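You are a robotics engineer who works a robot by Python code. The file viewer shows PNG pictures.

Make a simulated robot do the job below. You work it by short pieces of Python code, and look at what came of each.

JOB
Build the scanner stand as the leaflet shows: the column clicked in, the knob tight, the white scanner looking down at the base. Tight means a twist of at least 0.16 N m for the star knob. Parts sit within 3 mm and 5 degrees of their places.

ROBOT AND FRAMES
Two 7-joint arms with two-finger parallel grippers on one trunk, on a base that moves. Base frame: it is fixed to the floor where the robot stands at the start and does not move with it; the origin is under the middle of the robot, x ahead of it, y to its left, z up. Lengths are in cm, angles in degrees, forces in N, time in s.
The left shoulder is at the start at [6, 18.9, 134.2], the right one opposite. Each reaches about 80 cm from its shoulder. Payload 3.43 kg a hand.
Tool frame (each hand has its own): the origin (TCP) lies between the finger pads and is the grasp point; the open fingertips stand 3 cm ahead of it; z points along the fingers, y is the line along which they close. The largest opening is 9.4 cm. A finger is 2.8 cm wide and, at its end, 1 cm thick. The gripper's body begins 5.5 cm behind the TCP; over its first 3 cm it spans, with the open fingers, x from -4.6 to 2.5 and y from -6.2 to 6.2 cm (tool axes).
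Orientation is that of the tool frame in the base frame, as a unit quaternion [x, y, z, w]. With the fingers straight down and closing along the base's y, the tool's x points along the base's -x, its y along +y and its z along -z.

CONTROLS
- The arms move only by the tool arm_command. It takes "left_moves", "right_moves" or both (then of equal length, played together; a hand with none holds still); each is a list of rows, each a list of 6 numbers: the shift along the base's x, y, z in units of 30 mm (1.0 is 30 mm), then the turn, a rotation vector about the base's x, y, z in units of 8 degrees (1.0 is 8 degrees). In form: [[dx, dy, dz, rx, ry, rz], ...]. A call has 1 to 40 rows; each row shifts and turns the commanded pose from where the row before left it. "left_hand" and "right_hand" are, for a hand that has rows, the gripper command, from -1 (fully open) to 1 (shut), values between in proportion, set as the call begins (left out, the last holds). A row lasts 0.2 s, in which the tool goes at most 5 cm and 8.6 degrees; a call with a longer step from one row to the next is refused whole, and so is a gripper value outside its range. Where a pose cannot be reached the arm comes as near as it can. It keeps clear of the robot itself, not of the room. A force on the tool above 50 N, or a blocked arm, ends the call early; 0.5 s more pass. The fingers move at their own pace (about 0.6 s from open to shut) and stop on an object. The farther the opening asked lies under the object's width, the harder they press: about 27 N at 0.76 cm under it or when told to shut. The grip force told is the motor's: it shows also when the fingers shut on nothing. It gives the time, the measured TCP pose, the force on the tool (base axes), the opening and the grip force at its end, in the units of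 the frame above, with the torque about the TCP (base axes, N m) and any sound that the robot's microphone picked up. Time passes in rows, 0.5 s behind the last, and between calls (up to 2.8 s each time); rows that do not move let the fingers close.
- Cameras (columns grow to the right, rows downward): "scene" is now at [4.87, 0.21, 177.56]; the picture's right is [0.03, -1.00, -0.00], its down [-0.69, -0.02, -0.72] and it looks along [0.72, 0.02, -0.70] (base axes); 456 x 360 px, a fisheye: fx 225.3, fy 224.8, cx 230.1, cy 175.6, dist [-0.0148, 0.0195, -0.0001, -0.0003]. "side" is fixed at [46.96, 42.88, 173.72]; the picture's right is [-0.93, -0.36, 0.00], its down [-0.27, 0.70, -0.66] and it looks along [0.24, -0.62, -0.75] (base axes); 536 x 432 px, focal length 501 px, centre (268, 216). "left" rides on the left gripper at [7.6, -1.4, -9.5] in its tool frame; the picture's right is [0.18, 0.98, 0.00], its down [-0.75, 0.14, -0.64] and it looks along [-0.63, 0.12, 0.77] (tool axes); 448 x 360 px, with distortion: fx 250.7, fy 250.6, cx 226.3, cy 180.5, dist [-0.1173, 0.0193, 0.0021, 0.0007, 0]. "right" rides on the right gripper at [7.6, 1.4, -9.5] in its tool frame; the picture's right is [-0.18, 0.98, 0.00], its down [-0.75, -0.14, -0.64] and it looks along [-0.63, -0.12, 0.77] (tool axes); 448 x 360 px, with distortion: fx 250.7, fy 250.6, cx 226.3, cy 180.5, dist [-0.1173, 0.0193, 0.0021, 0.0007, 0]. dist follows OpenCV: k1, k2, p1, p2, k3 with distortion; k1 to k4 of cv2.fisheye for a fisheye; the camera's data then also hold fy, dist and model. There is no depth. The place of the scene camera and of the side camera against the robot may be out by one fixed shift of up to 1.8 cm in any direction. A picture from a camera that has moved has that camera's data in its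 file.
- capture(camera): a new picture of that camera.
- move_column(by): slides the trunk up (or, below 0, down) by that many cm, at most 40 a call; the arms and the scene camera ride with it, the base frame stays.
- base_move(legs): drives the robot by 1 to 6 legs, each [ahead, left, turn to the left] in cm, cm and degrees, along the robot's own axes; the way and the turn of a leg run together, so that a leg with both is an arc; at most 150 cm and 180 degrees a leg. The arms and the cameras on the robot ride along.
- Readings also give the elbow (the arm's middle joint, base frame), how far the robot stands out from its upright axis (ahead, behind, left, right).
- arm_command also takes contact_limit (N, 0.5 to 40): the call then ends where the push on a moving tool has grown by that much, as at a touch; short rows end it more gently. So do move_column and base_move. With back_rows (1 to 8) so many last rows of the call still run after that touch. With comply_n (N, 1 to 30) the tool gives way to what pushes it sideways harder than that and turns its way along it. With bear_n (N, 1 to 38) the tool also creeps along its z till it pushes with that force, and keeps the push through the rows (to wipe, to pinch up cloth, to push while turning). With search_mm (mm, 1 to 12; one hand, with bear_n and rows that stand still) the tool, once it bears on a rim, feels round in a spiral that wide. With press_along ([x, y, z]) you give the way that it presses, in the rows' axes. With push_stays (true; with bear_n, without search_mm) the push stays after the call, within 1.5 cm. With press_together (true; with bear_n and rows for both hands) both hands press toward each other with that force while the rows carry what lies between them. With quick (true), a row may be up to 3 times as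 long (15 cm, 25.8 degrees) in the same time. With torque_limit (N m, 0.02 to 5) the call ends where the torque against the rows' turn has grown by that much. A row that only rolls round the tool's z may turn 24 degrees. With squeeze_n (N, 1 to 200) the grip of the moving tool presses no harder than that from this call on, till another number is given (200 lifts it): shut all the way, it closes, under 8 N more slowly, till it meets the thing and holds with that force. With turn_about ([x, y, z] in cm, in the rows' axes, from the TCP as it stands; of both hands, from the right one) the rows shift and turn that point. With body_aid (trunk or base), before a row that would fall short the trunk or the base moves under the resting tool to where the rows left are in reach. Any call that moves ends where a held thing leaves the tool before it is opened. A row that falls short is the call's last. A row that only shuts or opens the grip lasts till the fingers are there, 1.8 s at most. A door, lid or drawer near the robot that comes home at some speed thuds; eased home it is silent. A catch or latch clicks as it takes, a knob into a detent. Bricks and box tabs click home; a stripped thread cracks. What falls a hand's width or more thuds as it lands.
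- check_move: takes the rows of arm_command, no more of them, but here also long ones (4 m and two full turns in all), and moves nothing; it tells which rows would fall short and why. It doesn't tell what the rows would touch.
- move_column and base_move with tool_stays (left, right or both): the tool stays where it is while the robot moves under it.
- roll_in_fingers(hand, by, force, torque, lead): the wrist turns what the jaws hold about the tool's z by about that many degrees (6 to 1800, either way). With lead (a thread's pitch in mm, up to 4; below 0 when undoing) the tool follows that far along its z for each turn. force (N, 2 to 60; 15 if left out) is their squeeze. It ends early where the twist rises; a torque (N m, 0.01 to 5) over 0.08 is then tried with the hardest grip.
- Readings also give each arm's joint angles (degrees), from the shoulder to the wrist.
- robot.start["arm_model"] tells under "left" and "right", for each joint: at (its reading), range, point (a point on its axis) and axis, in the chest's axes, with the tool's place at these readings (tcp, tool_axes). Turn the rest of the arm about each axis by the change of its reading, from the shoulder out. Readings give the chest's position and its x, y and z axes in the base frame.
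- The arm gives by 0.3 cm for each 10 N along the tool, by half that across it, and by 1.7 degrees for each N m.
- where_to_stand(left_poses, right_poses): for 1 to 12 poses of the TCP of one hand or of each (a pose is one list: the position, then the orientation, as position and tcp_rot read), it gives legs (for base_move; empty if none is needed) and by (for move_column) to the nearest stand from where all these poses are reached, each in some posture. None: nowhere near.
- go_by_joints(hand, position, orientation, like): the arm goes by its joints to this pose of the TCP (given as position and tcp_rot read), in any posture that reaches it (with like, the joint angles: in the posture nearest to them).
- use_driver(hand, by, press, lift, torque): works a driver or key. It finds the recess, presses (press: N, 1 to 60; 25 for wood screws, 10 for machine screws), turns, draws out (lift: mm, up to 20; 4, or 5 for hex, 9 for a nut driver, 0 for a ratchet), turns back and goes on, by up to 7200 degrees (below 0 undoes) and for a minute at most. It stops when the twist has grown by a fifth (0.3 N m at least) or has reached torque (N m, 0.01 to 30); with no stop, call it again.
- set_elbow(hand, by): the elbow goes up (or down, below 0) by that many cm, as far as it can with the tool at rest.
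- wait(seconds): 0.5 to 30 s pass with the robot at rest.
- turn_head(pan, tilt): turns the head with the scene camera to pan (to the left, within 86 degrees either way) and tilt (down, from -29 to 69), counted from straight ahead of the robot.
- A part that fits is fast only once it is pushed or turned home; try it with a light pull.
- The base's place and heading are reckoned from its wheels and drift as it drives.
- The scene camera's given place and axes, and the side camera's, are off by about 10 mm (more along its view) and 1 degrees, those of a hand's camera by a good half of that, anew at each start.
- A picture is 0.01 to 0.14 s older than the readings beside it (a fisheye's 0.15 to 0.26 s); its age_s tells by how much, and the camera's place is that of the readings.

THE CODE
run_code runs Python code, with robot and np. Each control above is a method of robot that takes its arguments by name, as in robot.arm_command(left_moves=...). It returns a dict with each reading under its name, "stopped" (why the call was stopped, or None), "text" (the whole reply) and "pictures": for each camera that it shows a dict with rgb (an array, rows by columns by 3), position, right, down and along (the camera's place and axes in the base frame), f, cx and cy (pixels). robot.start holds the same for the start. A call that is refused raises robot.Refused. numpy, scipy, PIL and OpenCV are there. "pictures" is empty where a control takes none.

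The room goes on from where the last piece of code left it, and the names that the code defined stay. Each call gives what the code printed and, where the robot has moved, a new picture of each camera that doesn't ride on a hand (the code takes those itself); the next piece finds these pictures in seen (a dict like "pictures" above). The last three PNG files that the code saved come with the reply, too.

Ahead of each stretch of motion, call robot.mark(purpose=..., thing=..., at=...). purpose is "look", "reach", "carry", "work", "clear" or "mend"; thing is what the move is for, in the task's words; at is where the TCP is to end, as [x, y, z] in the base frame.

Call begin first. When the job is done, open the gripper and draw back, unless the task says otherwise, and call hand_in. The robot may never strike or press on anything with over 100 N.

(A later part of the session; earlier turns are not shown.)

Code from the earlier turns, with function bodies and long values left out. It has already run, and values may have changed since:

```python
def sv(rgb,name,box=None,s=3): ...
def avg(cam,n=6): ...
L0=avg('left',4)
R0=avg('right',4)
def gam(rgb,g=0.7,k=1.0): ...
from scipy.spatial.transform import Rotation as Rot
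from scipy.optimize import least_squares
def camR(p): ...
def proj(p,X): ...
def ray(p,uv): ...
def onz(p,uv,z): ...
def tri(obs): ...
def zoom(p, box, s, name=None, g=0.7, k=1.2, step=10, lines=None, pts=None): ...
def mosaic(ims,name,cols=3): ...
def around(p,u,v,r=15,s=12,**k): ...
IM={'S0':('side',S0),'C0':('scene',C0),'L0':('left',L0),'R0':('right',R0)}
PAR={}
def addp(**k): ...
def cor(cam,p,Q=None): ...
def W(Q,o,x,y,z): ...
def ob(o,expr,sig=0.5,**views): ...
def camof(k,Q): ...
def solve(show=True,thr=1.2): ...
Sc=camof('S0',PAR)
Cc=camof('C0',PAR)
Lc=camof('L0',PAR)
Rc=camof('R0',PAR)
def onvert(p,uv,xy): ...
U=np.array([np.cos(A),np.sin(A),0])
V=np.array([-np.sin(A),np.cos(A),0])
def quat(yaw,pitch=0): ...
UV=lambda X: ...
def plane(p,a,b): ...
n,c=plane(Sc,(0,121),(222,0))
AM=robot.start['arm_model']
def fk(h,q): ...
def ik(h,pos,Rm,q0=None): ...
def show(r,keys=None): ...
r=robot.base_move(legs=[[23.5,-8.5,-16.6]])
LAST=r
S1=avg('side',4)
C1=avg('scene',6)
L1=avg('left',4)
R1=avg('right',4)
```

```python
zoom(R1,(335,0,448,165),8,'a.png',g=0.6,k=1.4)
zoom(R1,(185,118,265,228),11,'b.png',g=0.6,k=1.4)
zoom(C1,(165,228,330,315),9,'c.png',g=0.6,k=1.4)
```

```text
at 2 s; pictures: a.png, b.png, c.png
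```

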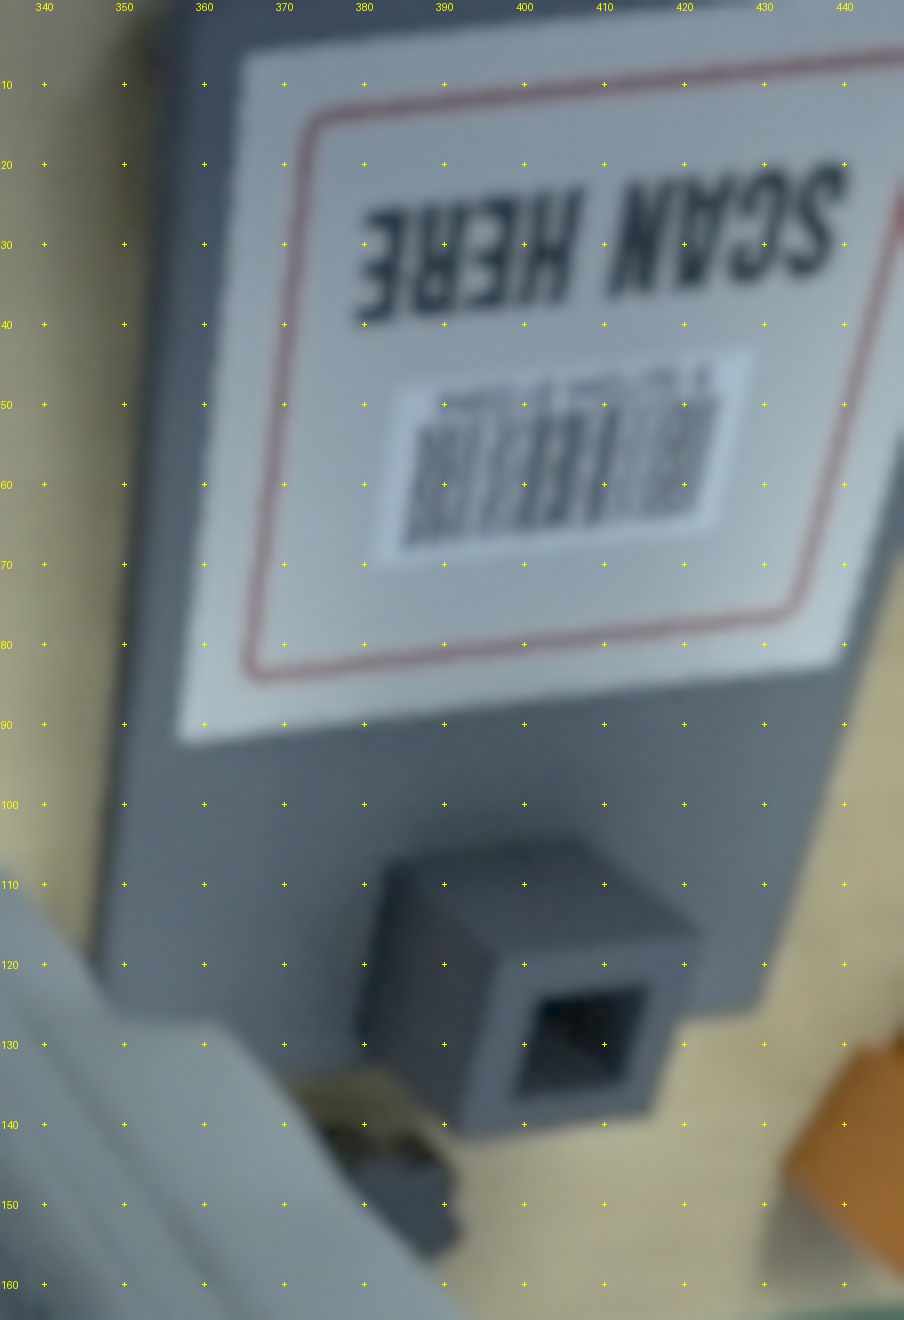

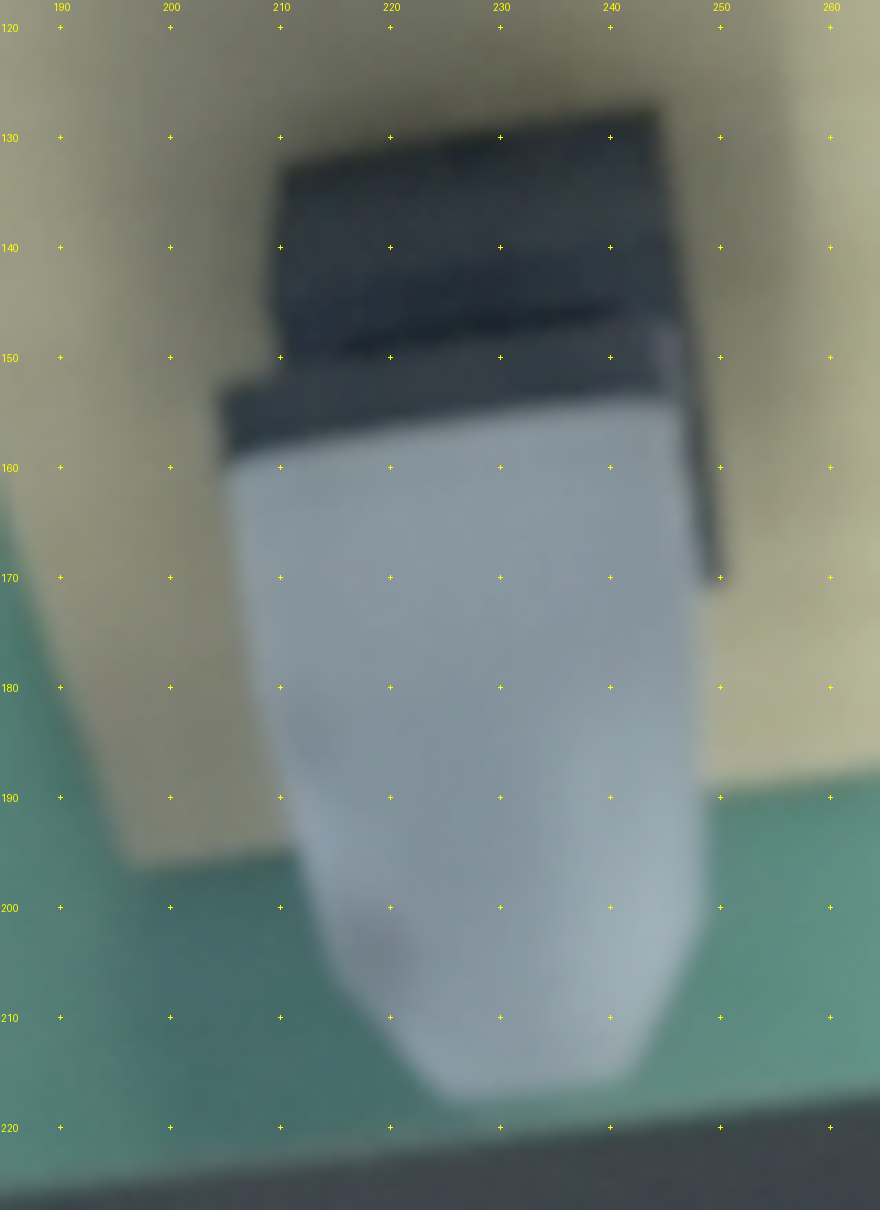

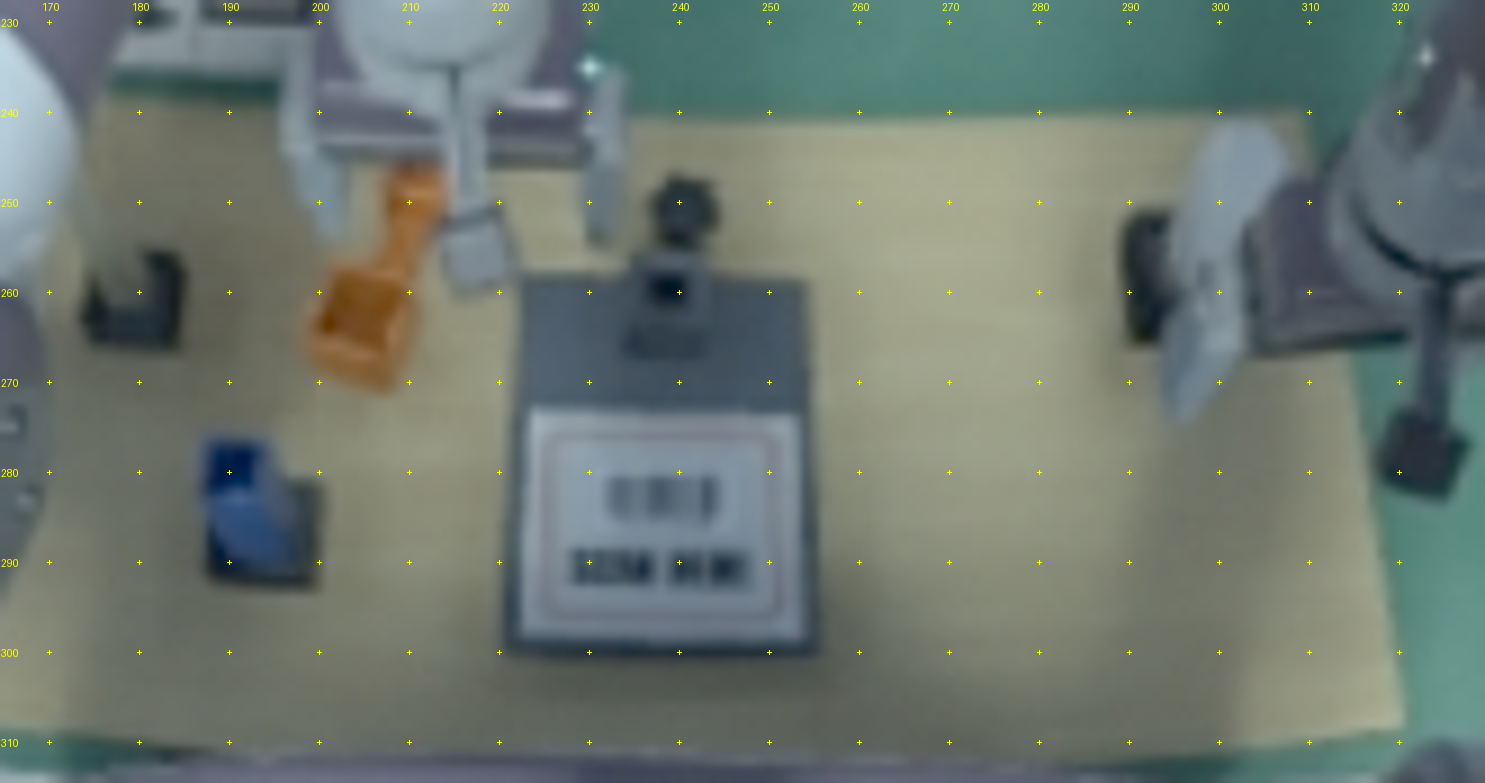

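```python
mosaic([around(L1,u,v,r=14,s=12,g=0.5,k=1.5) for u,v in [(78,262),(152,271),(320,284),(378,287)]]+[around(L0,u,v,r=14,s=12,g=0.7) for u,v in [(136,122),(127,146),(312,148),(320,175)]]+[around(L1,u,v,r=14,s=12,g=0.7) for u,v in [(140,152),(295,176),(82,222),(362,252)]],'a.png',4)
mosaic([around(R0,u,v,r=14,s=12,g=0.5,k=2) for u,v in [(99,256),(156,251),(316,235),(384,226)]]+[around(R0,u,v,r=14,s=12,g=0.7) for u,v in [(152,137),(166,168),(320,110),(318,145)]],'b.png',4)
zoom(S1,(270,135,380,240),11,'c.png')
```

```text
at 2 s; pictures: a.png, b.png, c.png
```

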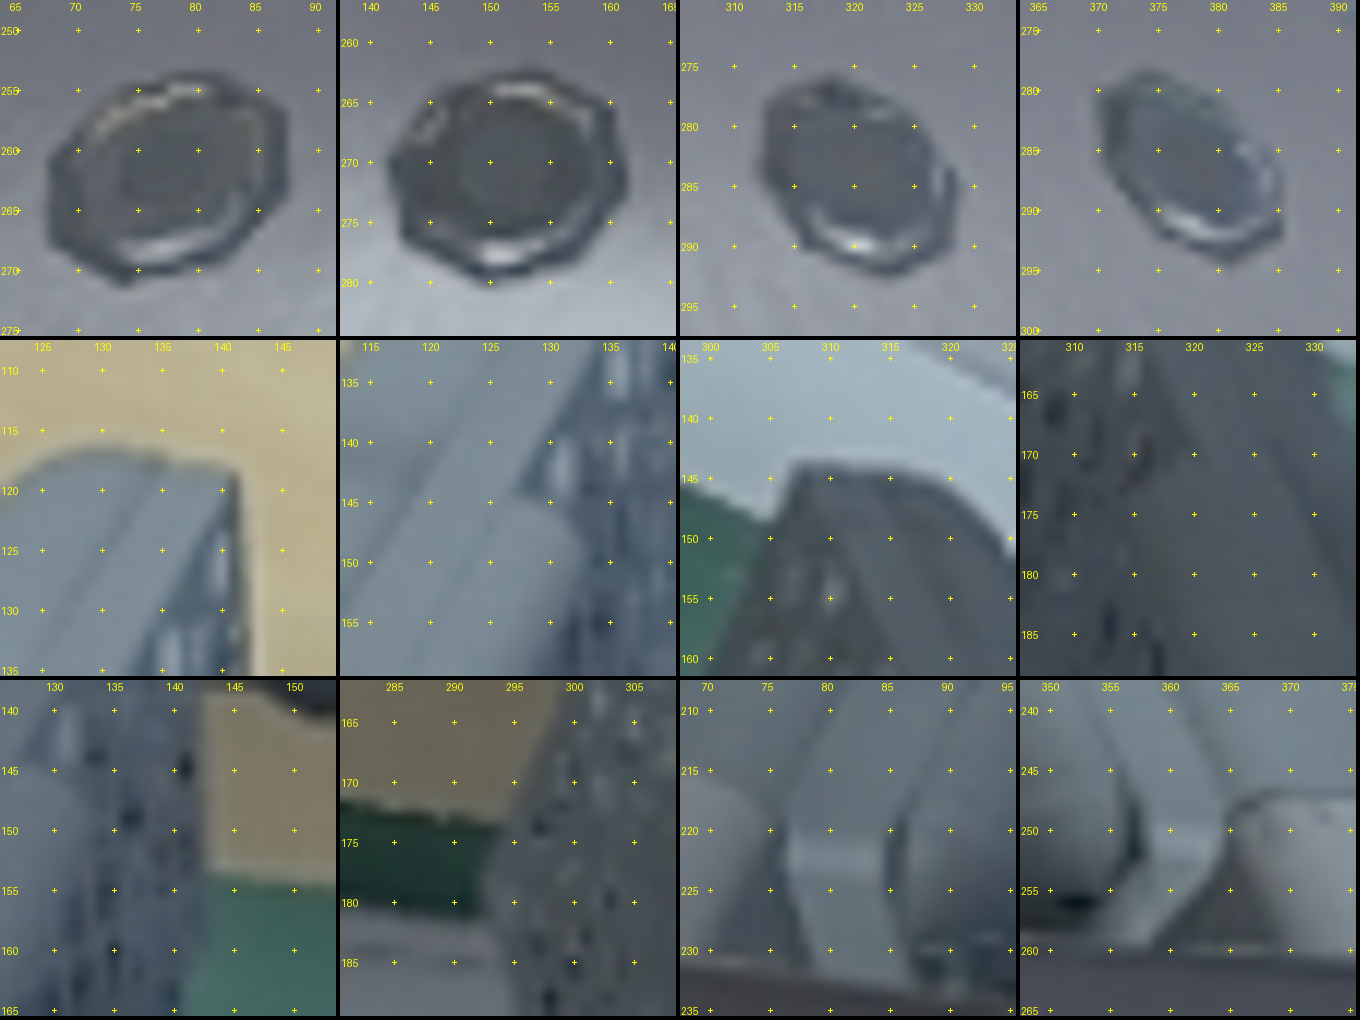

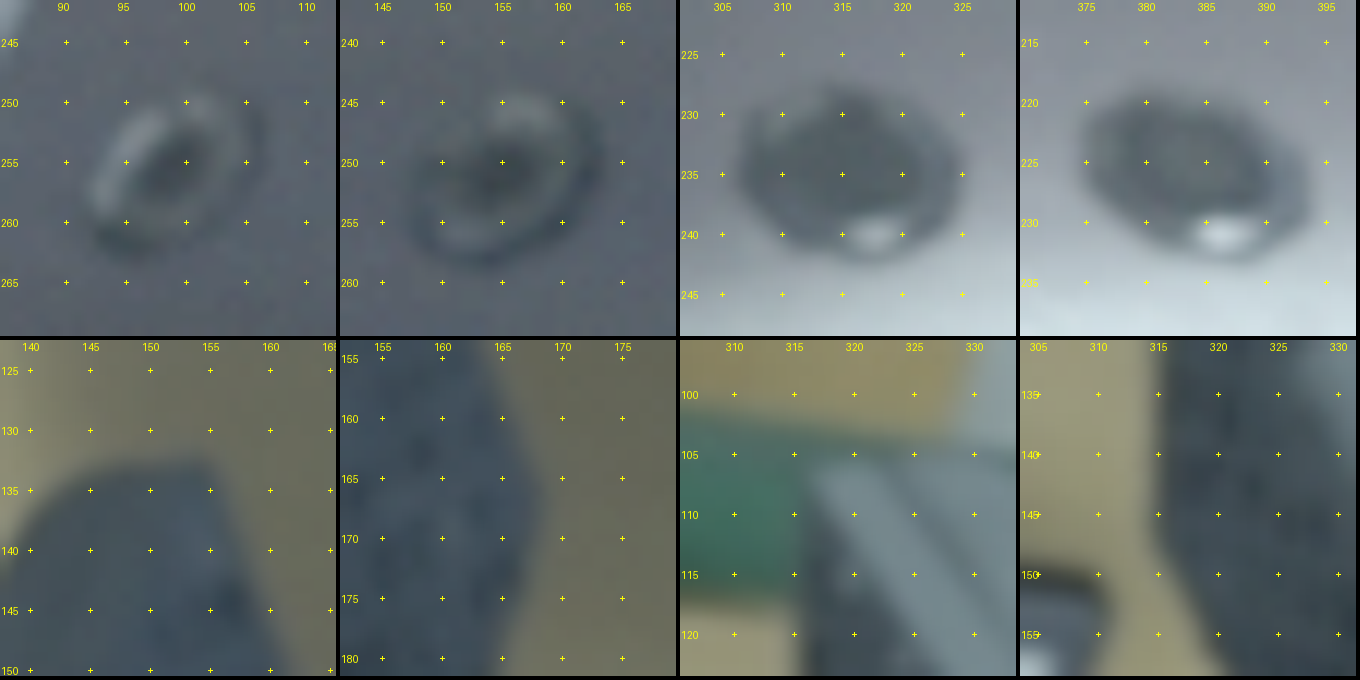

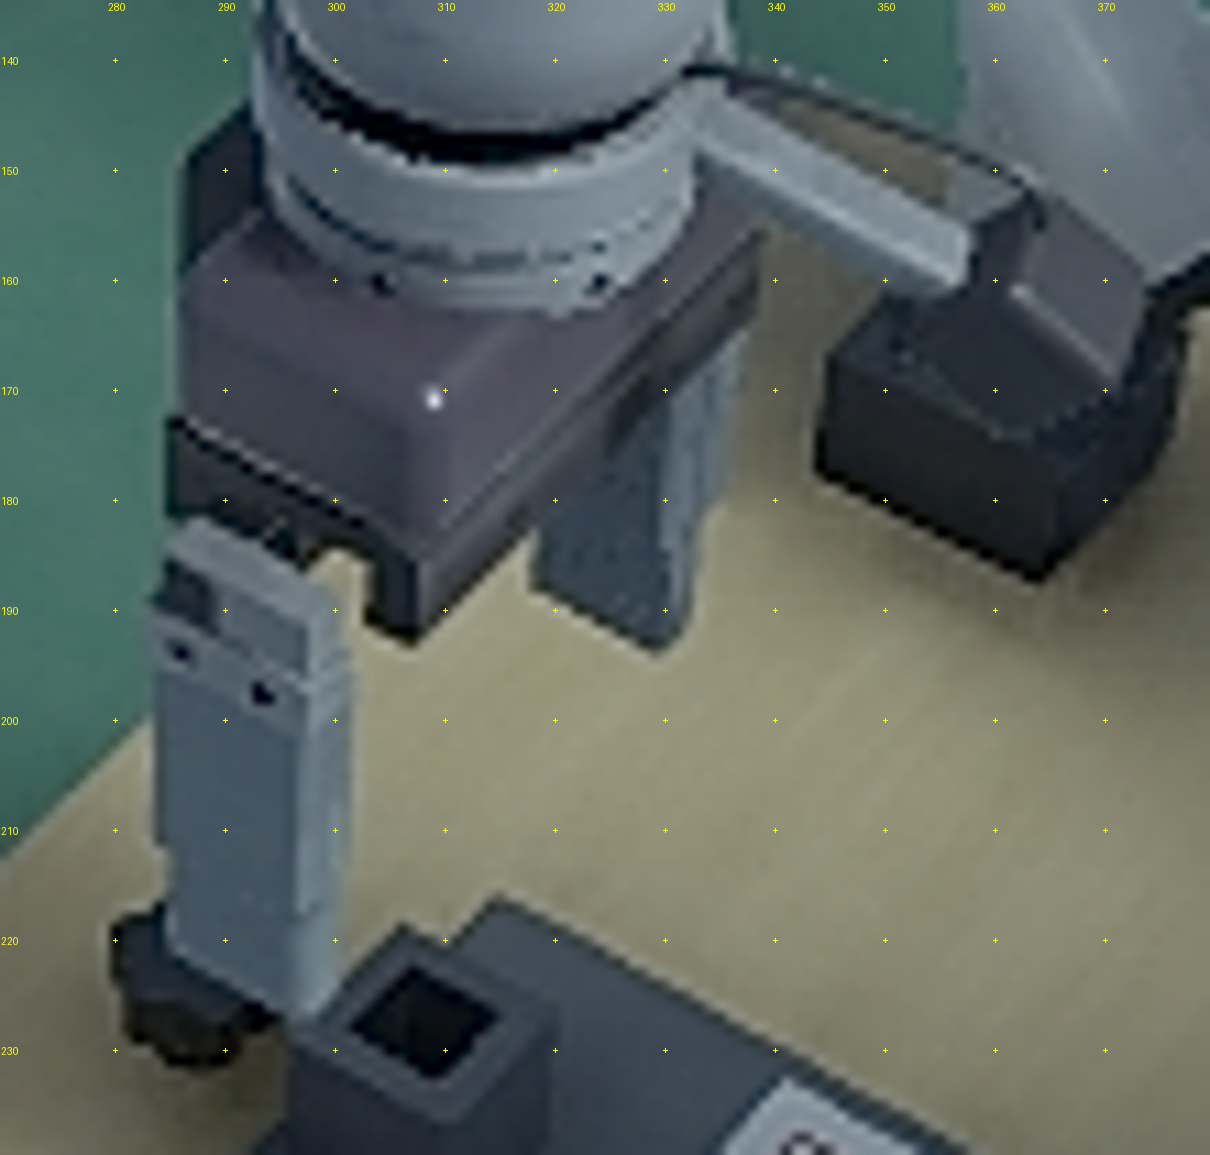

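```python
def pose(r,h): return np.array(r[h+'_position'],float),Rot.from_quat(r[h+'_tcp_rot']).as_matrix()
MS={'left':[],'right':[]}
def addmount(h,r,p):
    t,R=pose(r,h); MS[h].append((R.T@(np.array(p['position'])-t),R.T@camR(p))); print(h,MS[h][-1][0],MS[h][-1][1].T.ravel())
addmount('left',robot.start,L0); addmount('left',LAST,L1); addmount('right',robot.start,R0); addmount('right',LAST,R1)
def mount(h): return np.mean([m[0] for m in MS[h]],0),Rot.from_matrix([m[1] for m in MS[h]]).mean().as_matrix()
RD={'L0':robot.start,'R0':robot.start,'S0':robot.start,'C0':robot.start,'L1':LAST,'R1':LAST,'S1':LAST,'C1':LAST}
IM.update({'L1':('left',L1),'R1':('right',R1),'C1':('scene',C1),'S1':('side',S1)})
def noisy(k):
    for i in range(3): addp(**{f'{k}_t{i}':(0.,0.04),f'{k}_r{i}':(0.,0.08)})
for k in ['L0','R0','L1','R1']: noisy(k)
addp(odx=(0.,0.5),ody=(0.,0.5),oda=(0.,0.6))
def camof(k,Q):
    if k in ('LT','RT'): return cor(IM[k][0],IM[k][1],Q)
    c,p=IM[k]; q=cor(c,p,Q)
    if k+'_r0' in Q:
        R=Rot.from_rotvec([Q[f'{k}_r{i}'] for i in range(3)],degrees=True).as_matrix()@camR(q)
        q['right'],q['down'],q['along']=R.T; q['position']=q['position']+np.array([Q[f'{k}_t{i}'] for i in range(3)])
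    if k in ('L0','R0','C0') or k[0]=='S':
        Z=Rot.from_euler('z',Q['oda'],degrees=True).as_matrix(); c0=np.array([22.47,-12.32,0])
        q['right'],q['down'],q['along']=(Z@camR(q)).T; q['position']=c0+Z@(q['position']-c0)+np.array([Q['odx'],Q['ody'],0])
    return q
def toolcam(h,p):
    t,R=mount(h); q=dict(p); q['position']=t; q['right'],q['down'],q['along']=R.T; return q
IM['LT']=('left',toolcam('left',L1)); IM['RT']=('right',toolcam('right',R1))
TT=lambda Q,k,x,y,z:np.array([x,y,z])
def TL(Q,k,x,y,z):
    t,R=pose(RD[k],'left'); return t+R@np.array([x,y,z])
def TR(Q,k,x,y,z):
    t,R=pose(RD[k],'right'); return t+R@np.array([x,y,z])
addp(qx=(2.5,0.3),qz=(-6.,1.),q1=4.,q2=2.2,tx=(1.35,0.1),ty=(4.85,0.3),tz=(2.95,0.07))
ob(TT,'qx,-q1,qz',0.4,LT=(77.5,262.2),RT=(99.3,256.2))
ob(TT,'qx,-q2,qz',0.4,LT=(151.5,271.2),RT=(155.2,251.3))
ob(TT,'qx,q2,qz',0.4,LT=(320.3,284.2),RT=(315.9,235.1))
ob(TT,'qx,q1,qz',0.4,LT=(377.7,286.4),RT=(384.2,226.3))
ob(TT,'tx,-ty,tz',0.5,LT=(141.3,118.1),RT=(155.3,132.3))
ob(TT,'tx,ty,tz',0.5,LT=(306.8,143.3),RT=(316.2,105.7))
ob(TT,'-tx,-ty,tz',0.9,LT=(142.9,155.5),RT=(168.8,167))
ob(TT,'-tx,ty,tz',0.9,LT=(291.7,178),RT=(314.5,146.5))
ob(TL,'-tx,-ty,tz',0.6,S1=(317.3,187.8)); ob(TL,'tx,-ty,tz',0.6,S1=(329.3,194.5))
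# world points
ob('b','l0,lw,tb',0.3,L1=(209.3,56.7),R1=(439.5,82.7),C1=(223.2,272.6))
ob('b','l0,-lw,tb',0.3,L1=(108.5,43.1),R1=(356.3,92.8),C1=(253.2,273.4))
ob('b','l1,-lw,tb',0.3,R1=(364.8,6),C1=(254,298.7)); ob('b','l1,lw,tb',0.3,C1=(222.2,298.7))
ob('b','so,so,hs',L1=(165.8,114.7),R1=(415.8,139.2)); ob('b','-so,so,hs',L1=(166.7,84.7),R1=(422.7,116.2))
ob('b','-so,-so,hs',L1=(134.4,80.7),R1=(396.7,119)); ob('b','so,-so,hs',L1=(135.7,110.8),R1=(391.8,141.9))
ob('b','si,si,hs',L1=(159.4,108.2),R1=(412.4,135.3)); ob('b','-si,si,hs',L1=(159.5,90.6),R1=(415.7,122.3))
ob('b','-si,-si,hs',L1=(141,88.3),R1=(401.5,123.9)); ob('b','si,-si,hs',L1=(141.6,105.6),R1=(398.4,137))
ob('b','-so,so,tb',L1=(173.3,74.3),R1=(406.5,104.3)); ob('b','-so,-so,tb',L1=(143.3,70.4),R1=(382.7,107.2))
ob('b','p0,pw,tb',0.8,L1=(208.2,112.3),R1=(429.4,126)); ob('b','p0,-pw,tb',0.8,L1=(107.8,99.2))
ob('m','md,-mw,0',R1=(196.4,196.7),C1=(309.6,239.5)); ob('m','-md,-mw,0',C1=(320.6,308.2))
ob('h','-hw,-hw,0',L1=(326.5,95.5)); ob('h','-hw,hw,0',L1=(353.3,100.6)); ob('h','hw,-hw,0',L1=(315.2,122.6))
ob('h','hw,-hw,hh',L1=(321.8,133)); ob('h','-hw,hw,hh',L1=(363,110.3)); ob('h','-hw,-hw,hh',L1=(334.2,104.6))
ob('g','gw,-gw,0',L1=(288.3,33.7)); ob('g','gw,-gw,gh',L1=(292,37)); ob('g','gw,gw,gh',L1=(331.3,46.6)); ob('g','-gw,gw,gh',L1=(347.6,1.8))
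ob('s','sw,sw,sh',L1=(355.6,50.4)); ob('s','-sw,sw,sh',L1=(369.3,17.7)); ob('s','-sw,-sw,sh',L1=(339.5,8.7)); ob('s','sw,-sw,sh',L1=(327.6,43))
ob('s','sn,sn,sh',L1=(354.1,45.8)); ob('s','-sn,sn,sh',L1=(364.5,20.6)); ob('s','-sn,-sn,sh',L1=(341.8,13.9)); ob('s','sn,-sn,sh',L1=(332.6,40.4))
ob('o','ow,ow,oh',L1=(241.6,164.6)); ob('o','-ow,ow,oh',L1=(252,147.7)); ob('o','-ow,-ow,oh',L1=(231.5,138.9)); ob('o','ow,-ow,oh',L1=(221.2,156.3))
ob('o','oi,oi,oh',L1=(239.7,159.7)); ob('o','-oi,oi,oh',L1=(245.7,149.7)); ob('o','-oi,-oi,oh',L1=(233.6,144.4)); ob('o','oi,-oi,oh',L1=(227.4,154.8))
ob('o','-ow,-ow,0',L1=(230.8,123.4))
ob('o','-cd+cl,cw,ch',L1=(270.7,124.6)); ob('o','-cd-cl,cw,ch',L1=(290,95.7)); ob('o','-cd-cl,-cw,ch',L1=(262,81.8)); ob('o','-cd+cl,-cw,ch',L1=(244.2,112))
ob('o','-cd-cl,-cw,0',L1=(257.4,70.2)); ob('o','-cd-cl,cw,0',0.8,L1=(282,83.3))
ob('f','-fl,-fw,0',R1=(209.8,132.2)); ob('f','-fl,fw,0',R1=(244.5,126.8)); ob('f','fl,fw,fh',R1=(250.8,171)); ob('f','-fl,-fw,fh',0.9,R1=(208.6,144))
# column top and stud
addp(kx=73.2,ky=-0.15,ka=(-16.7,2.),kw=(0.95,0.2),kh=19.7,ks=21.3,nx=71.4,ny=-28.6,na=0.,nh=2.4,nr=2.)
ob('k','0,0,ks',S0=(223.8,264.9),L1=(408.5,208.6))
ob('k','kw,kw,kh',0.6,S0=(216.6,271.6)); ob('k','-kw,-kw,kh',0.6,S0=(232.2,269.8),L1=(399.3,190.3)); ob('k','-kw,kw,kh',0.6,S0=(224.8,276.3),L1=(414.6,191)); ob('k','kw,-kw,kh',0.6,L1=(386.7,202.8))
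PAR['cos']=None; del PAR['cos']
def WN(Q,k,r,a,z): return W(Q,'n',r*np.cos(np.radians(a)),r*np.sin(np.radians(a)),z)
ob(WN,'nr,0,nh',0.7,S0=(279.6,218.7),L1=(152.2,140.7)); ob(WN,'nr,60,nh',0.7,S0=(281,224.8),L1=(161.5,134.3)); ob(WN,'nr,120,nh',0.7,S0=(288.7,227.3),L1=(158,121.7))
ob(WN,'nr,180,nh',0.7,S0=(295.3,223.7),L1=(145.3,117.5)); ob(WN,'nr,240,nh',0.7,S0=(294,217)); ob(WN,'nr,300,nh',0.7,S0=(286.5,214.6)); ob(WN,'0,0,nh',C1=(240.6,250.5),C0=(292,217.5))
import time; t=time.time(); solve(); print(time.time()-t)
```

```text
left [ 7.719 -1.38  -9.495] [ 0.182  0.983 -0.002 -0.754  0.139 -0.642 -0.631  0.118  0.767]
left [ 7.728 -1.42  -9.601] [ 0.184  0.983 -0.    -0.755  0.141 -0.64  -0.629  0.118  0.769]
right [ 7.679  1.35  -9.515] [-0.184  0.983 -0.    -0.753 -0.141 -0.642 -0.631 -0.118  0.767]
right [ 7.62   1.323 -9.53 ] [-0.183  0.983  0.    -0.754 -0.14  -0.641 -0.63  -0.118  0.767]
  res L0 b p1,pw,tb [-1.4  0.9]
  res L1 k -kw,-kw,kh [-0.8 -1.3]
  res LT  -tx,-ty,tz [-0.2  2.4]
rms 0.5675268676704824
side_t0=-0.19±0.25; side_r0=-0.02±0.12; side_t1=1.79±0.24; side_r1=-0.67±0.14; side_t2=-0.26±0.30; side_r2=0.12±0.13; scene_t0=-0.89±0.68; scene_r0=-0.02±0.34; scene_t1=0.10±0.65; scene_r1=-0.11±0.33; scene_t2=-0.13±0.42; scene_r2=0.15±0.28; left_t0=0.14±0.03; left_r0=0.01±0.13; left_t1=-0.21±0.06; left_r1=-0.15±0.11; left_t2=0.03±0.17; left_r2=0.74±0.08; right_t0=-0.55±0.02; right_r0=-0.10±0.13; right_t1=0.45±0.06; right_r1=0.12±0.11; right_t2=-0.47±0.18; right_r2=-0.47±0.08; z0=80.79±0.20; bx=65.99±0.11; by=-26.49±0.07; ba=-16.57±0.14; tb=1.53±0.06; hs=5.86±0.06; so=1.98±0.01; si=1.14±0.02; l0=-4.98±0.03; l1=-16.64±0.06; lw=6.60±0.02; p0=2.82±0.07; p1=-17.44±0.08; pw=7.37±0.04; mx=61.15±0.12; my=-25.01±0.08; ma=-16.64±0.13; mw=35.93±0.12; md=17.95±0.08; hx=73.67±0.14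; hy=-0.66±0.10; ha=-16.38±0.46; hw=2.31±0.02; hh=3.39±0.06; gx=59.92±0.11; gy=-4.85±0.08; ga=-16.99±0.42; gw=2.63±0.02; gh=2.30±0.09; sx=59.92±0.10; sy=-4.87±0.07; sa=-16.87±0.46; sw=1.50±0.02; sh=10.97±0.08; sn=1.15±0.02; ox=76.20±0.14; oy=-16.59±0.08; oa=-33.21±0.23; ow=1.69±0.02; oi=1.00±0.02; oh=4.90±0.08; cd=8.49±0.06; cw=2.09±0.03; cl=2.31±0.03; ch=4.97±0.09; fx=60.21±0.13; fy=-52.95±0.11; fa=-16.73±0.65; fw=2.99±0.04; fl=3.18±0.05; fh=3.82±0.11; odx=0.32±0.11; ody=-0.23±0.12; oda=-0.18±0.12; qx=2.52±0.09; qz=-6.42±0.13; q1=3.75±0.08; q2=2.06±0.04; tx=1.32±0.02; ty=4.70±0.06; tz=2.96±0.07; kx=73.64±0.12; ky=-0.67±0.10; ka=-17.38±1.39; kw=0.97±0.03; kh=19.55±0.10; ks=21.05±0.11; nx=71.85±0.16; ny=-29.37±0.14; na=-1.77±1.37; nh=2.59±0.20; nr=1.99±0.05
3.4021449089050293
at 2 s; pictures: none, as the robot has not moved
```

```python
from scipy.spatial.transform import Slerp
def RQ(yaw,pitch=0): return Rot.from_quat(quat(yaw,pitch))
def gcmd(w): return float(np.clip(1-2*w/9.4,-1,1))
def path_rows(p0,R0,wps,R1=None,vmax=3.5,rad=3.0,nmin=2,amax=6.5,turn_span=(0,1),n=None):
    P=[np.array(p0,float)]+[np.array(w,float) for w in wps]; pts=[P[0]]
    for i in range(1,len(P)-1):
        a,b,c=P[i-1],P[i],P[i+1]; la,lc=np.linalg.norm(a-b),np.linalg.norm(c-b)
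        rr=rad[i-1] if hasattr(rad,'__len__') else rad
        s=b+(a-b)/la*min(rr,la*(1 if i==1 else .5)); e=b+(c-b)/lc*min(rr,lc*(1 if i==len(P)-2 else .5))
        for t in np.linspace(0,1,12): pts.append((1-t)**2*s+2*t*(1-t)*b+t*t*e)
    pts.append(P[-1]); pts=np.array(pts); s=np.r_[0,np.cumsum(np.linalg.norm(np.diff(pts,axis=0),axis=1)+1e-9)]
    rv=np.zeros(3) if R1 is None else (R1*R0.inv()).as_rotvec(degrees=True)
    N=n or max(nmin,int(np.ceil(s[-1]/vmax)))
    while True:
        w=np.minimum(1,np.minimum(np.arange(N)+.7,N-np.arange(N)-.5)/2.2); f=np.r_[0,np.cumsum(w)]/w.sum()
        X=np.array([np.interp(f*s[-1],s,pts[:,i]) for i in range(3)]).T
        g=np.clip((f-turn_span[0])/(turn_span[1]-turn_span[0]),0,1)
        if n or (np.diff(f).max()*s[-1]<=vmax and np.diff(g).max()*np.linalg.norm(rv)<=amax): break
        N+=1
    return np.c_[np.diff(X,axis=0)/3,np.outer(np.diff(g),rv)/8].tolist()
def yawof(R): 
    y=R[:,1]; return np.degrees(np.arctan2(-y[0],y[1]))
def brief(r,h):
    t,R=pose(r,h)
    print(h,'t',r['time_s'],'pos',t,'yaw %.2f'%yawof(R),'zlean',np.degrees(R[:2,2]).round(2),'F',r[h+'_ft_force'],'M',r[h+'_moment'],'w',r[h+'_grip_width'],'gf',r[h+'_gripper_force'],'stopped',r['stopped'])
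    std=set(robot.start.keys())
    for l in r['text'].split('\n'):
        if l.split(':')[0] not in std: print('   >',l)
def cmd(h,rows,grip=None,**kw):
    global LAST
    a={h+'_moves':rows}
    if grip is not None: a[h+'_hand']=grip
    LAST=robot.arm_command(**a,**kw); brief(LAST,h); return LAST
def go(h,wps,R1=None,grip=None,check=True,pk={},**kw):
    t,R=pose(LAST,h); rows=path_rows(t,Rot.from_matrix(R),wps,R1,**pk)
    if check:
        c=robot.check_move(**{h+'_moves':rows}); print('check:',c['text'][:300], len(rows),'rows')
    return cmd(h,rows,grip,**kw)
def snap(k,cam,n=4):
    p=avg(cam,n); IM[k]=(cam,p); RD[k]=LAST
    if cam in MS: noisy(k); t,R=pose(LAST,cam); MS[cam].append((R.T@(np.array(p['position'])-t),R.T@camR(p))); IM['LT' if cam=='left' else 'RT']=(cam,toolcam(cam,p))
    return camof(k,PAR)
def sq(o,hx,hy,z,cx=0,cy=0): return [W(PAR,o,cx+a*hx,cy+b*hy,z) for a,b in [(1,1),(1,-1),(-1,-1),(-1,1),(1,1)]]
t,R=pose(LAST,'left')
print(robot.check_move(left_moves=path_rows(t,Rot.from_matrix(R),[[73.65,-0.67,106.5],[73.65,-0.67,97.8],[73.65,-0.67,105],[66,-26.5,105],[66,-26.5,99]],RQ(-16.7),vmax=5))['text'])
robot.mark(purpose='reach',thing='column',at=[73.65,-0.67,97.8])
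go('left',[[73.65,-0.67,106.3]],RQ(-16.7),gcmd(5.5))
c=snap('L2','left'); s2=snap('S2','side')
zoom(c,(130,20,330,250),5,'a.png',g=0.6,k=1.3,lines=[sq('k',PAR['kw'],PAR['kw'],PAR['kh']),sq('h',PAR['hw'],PAR['hw'],PAR['hh'])],pts=[W(PAR,'k',0,0,PAR['ks'])])
zoom(c,(0,0,448,360),3,'b.png',step=20)
```

```text
every row is in reach
check: every row is in reach 8 rows
left t 5.2 pos [ 73.52  -0.64 106.6 ] yaw -16.91 zlean [-0.1   0.13] F [-0.8, 0.6, -0.3] M [0.0, 0.04, 0.0] w 5.48 gf 0.1 stopped None
   > left joints allow a turn about the tool's z of: [160.0, -180.0]
at 5 s; pictures: scene, side, a.png, b.png
```

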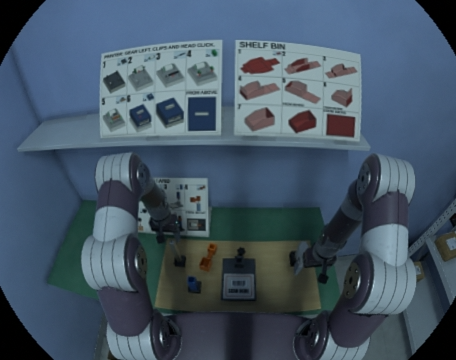

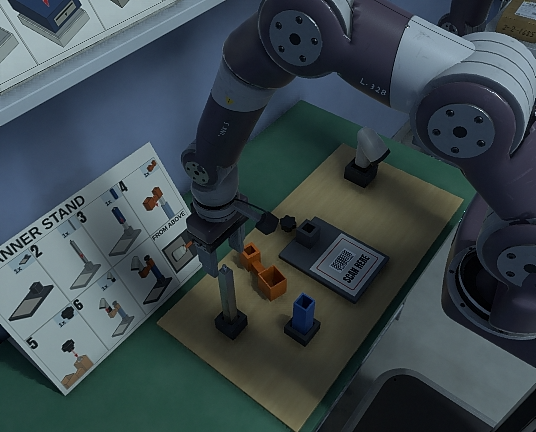

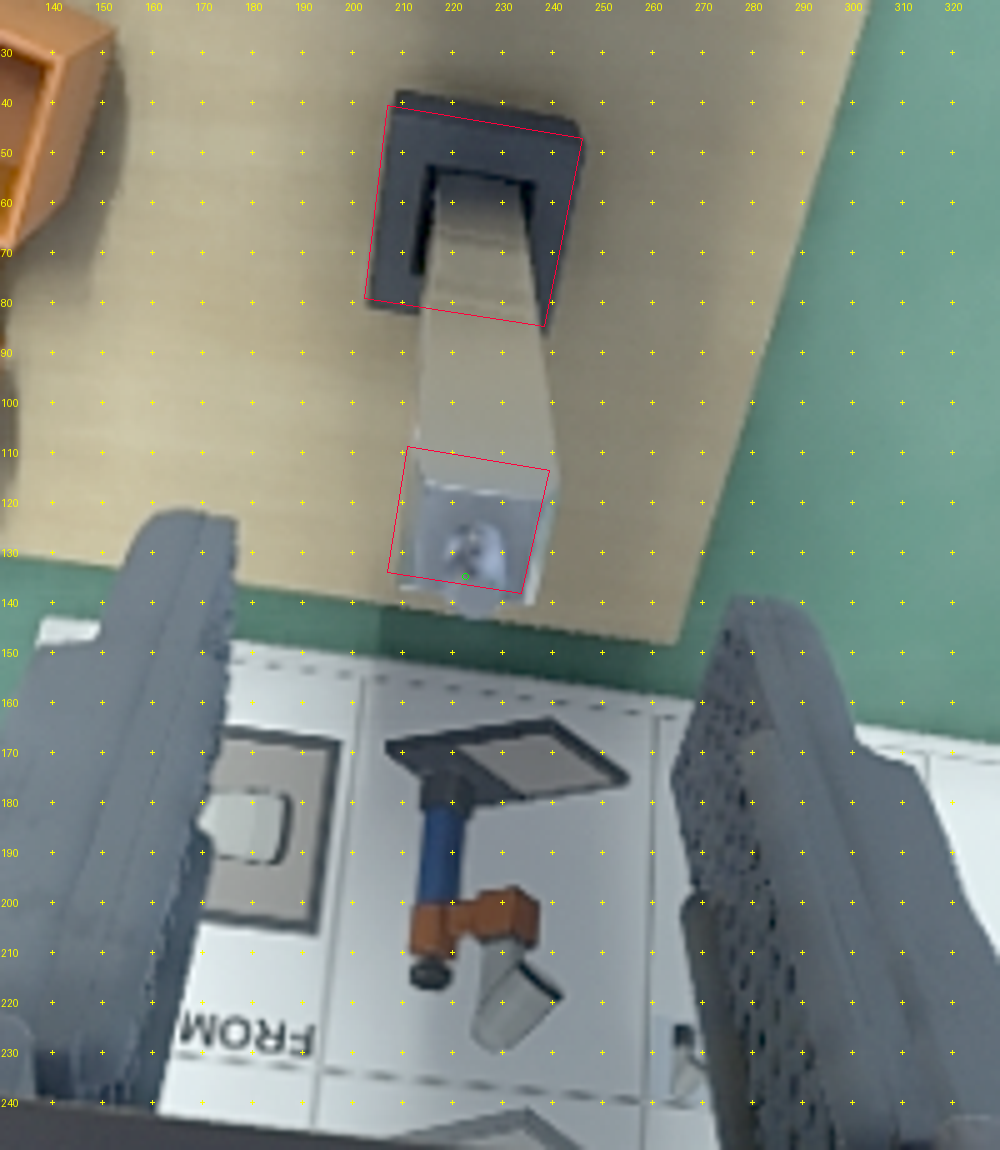

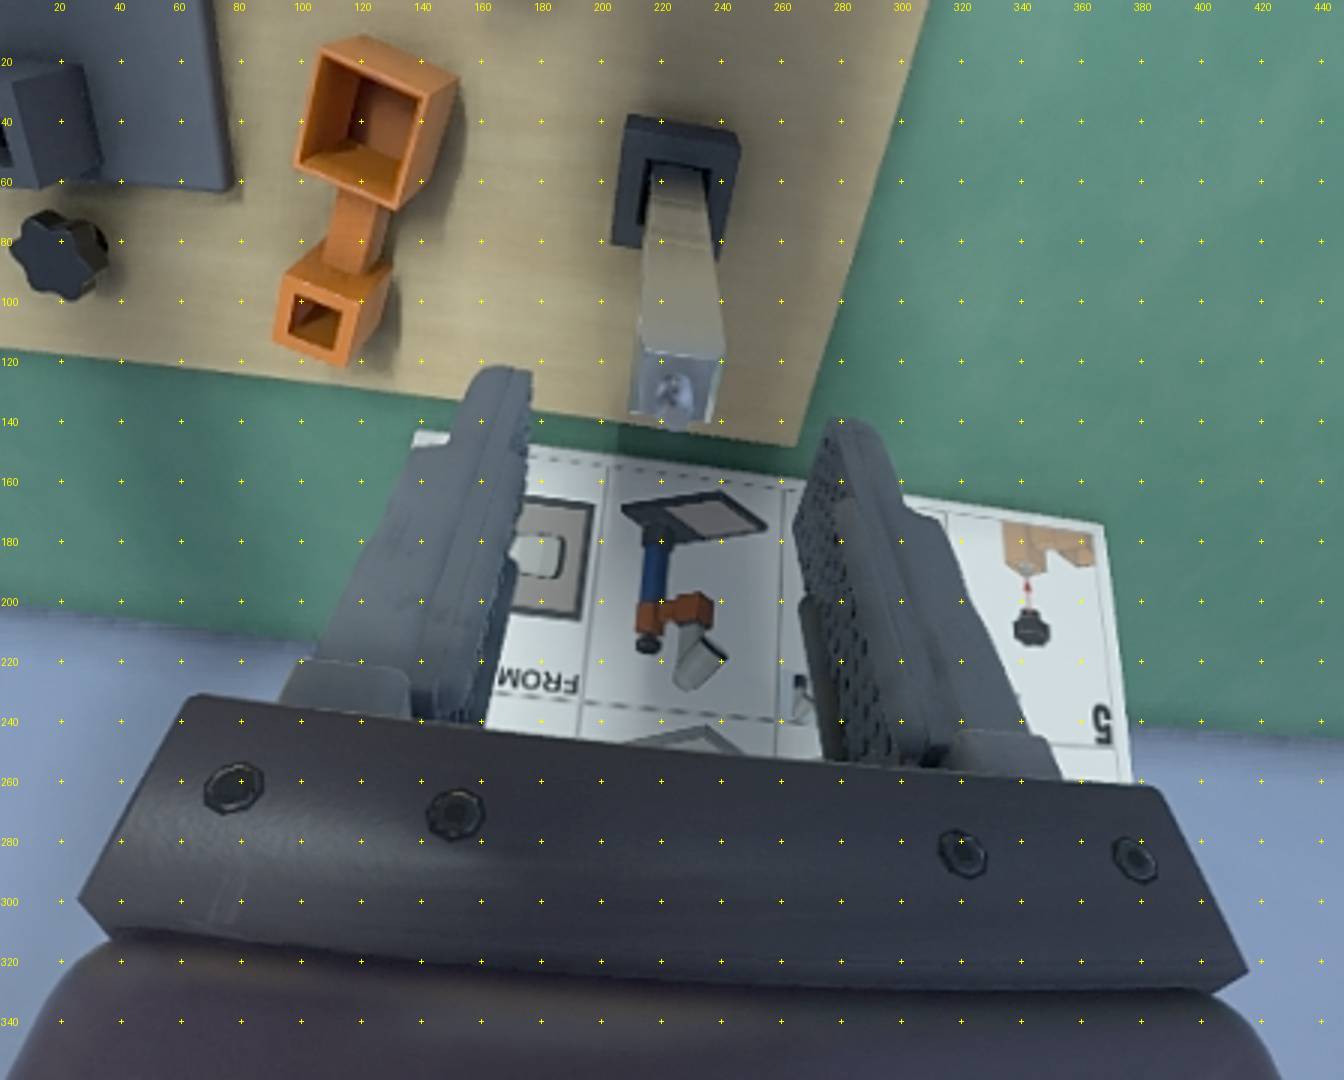

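```python
zoom(c,(195,30,275,155),10,'a.png',g=0.9,k=1.3)
zoom(c,(0,5,160,130),9,'b.png',g=0.6,k=1.3)
zoom(s2,(185,215,265,300),12,'c.png',g=0.6,k=1.3)
```

```text
at 5 s; pictures: a.png, b.png, c.png
```

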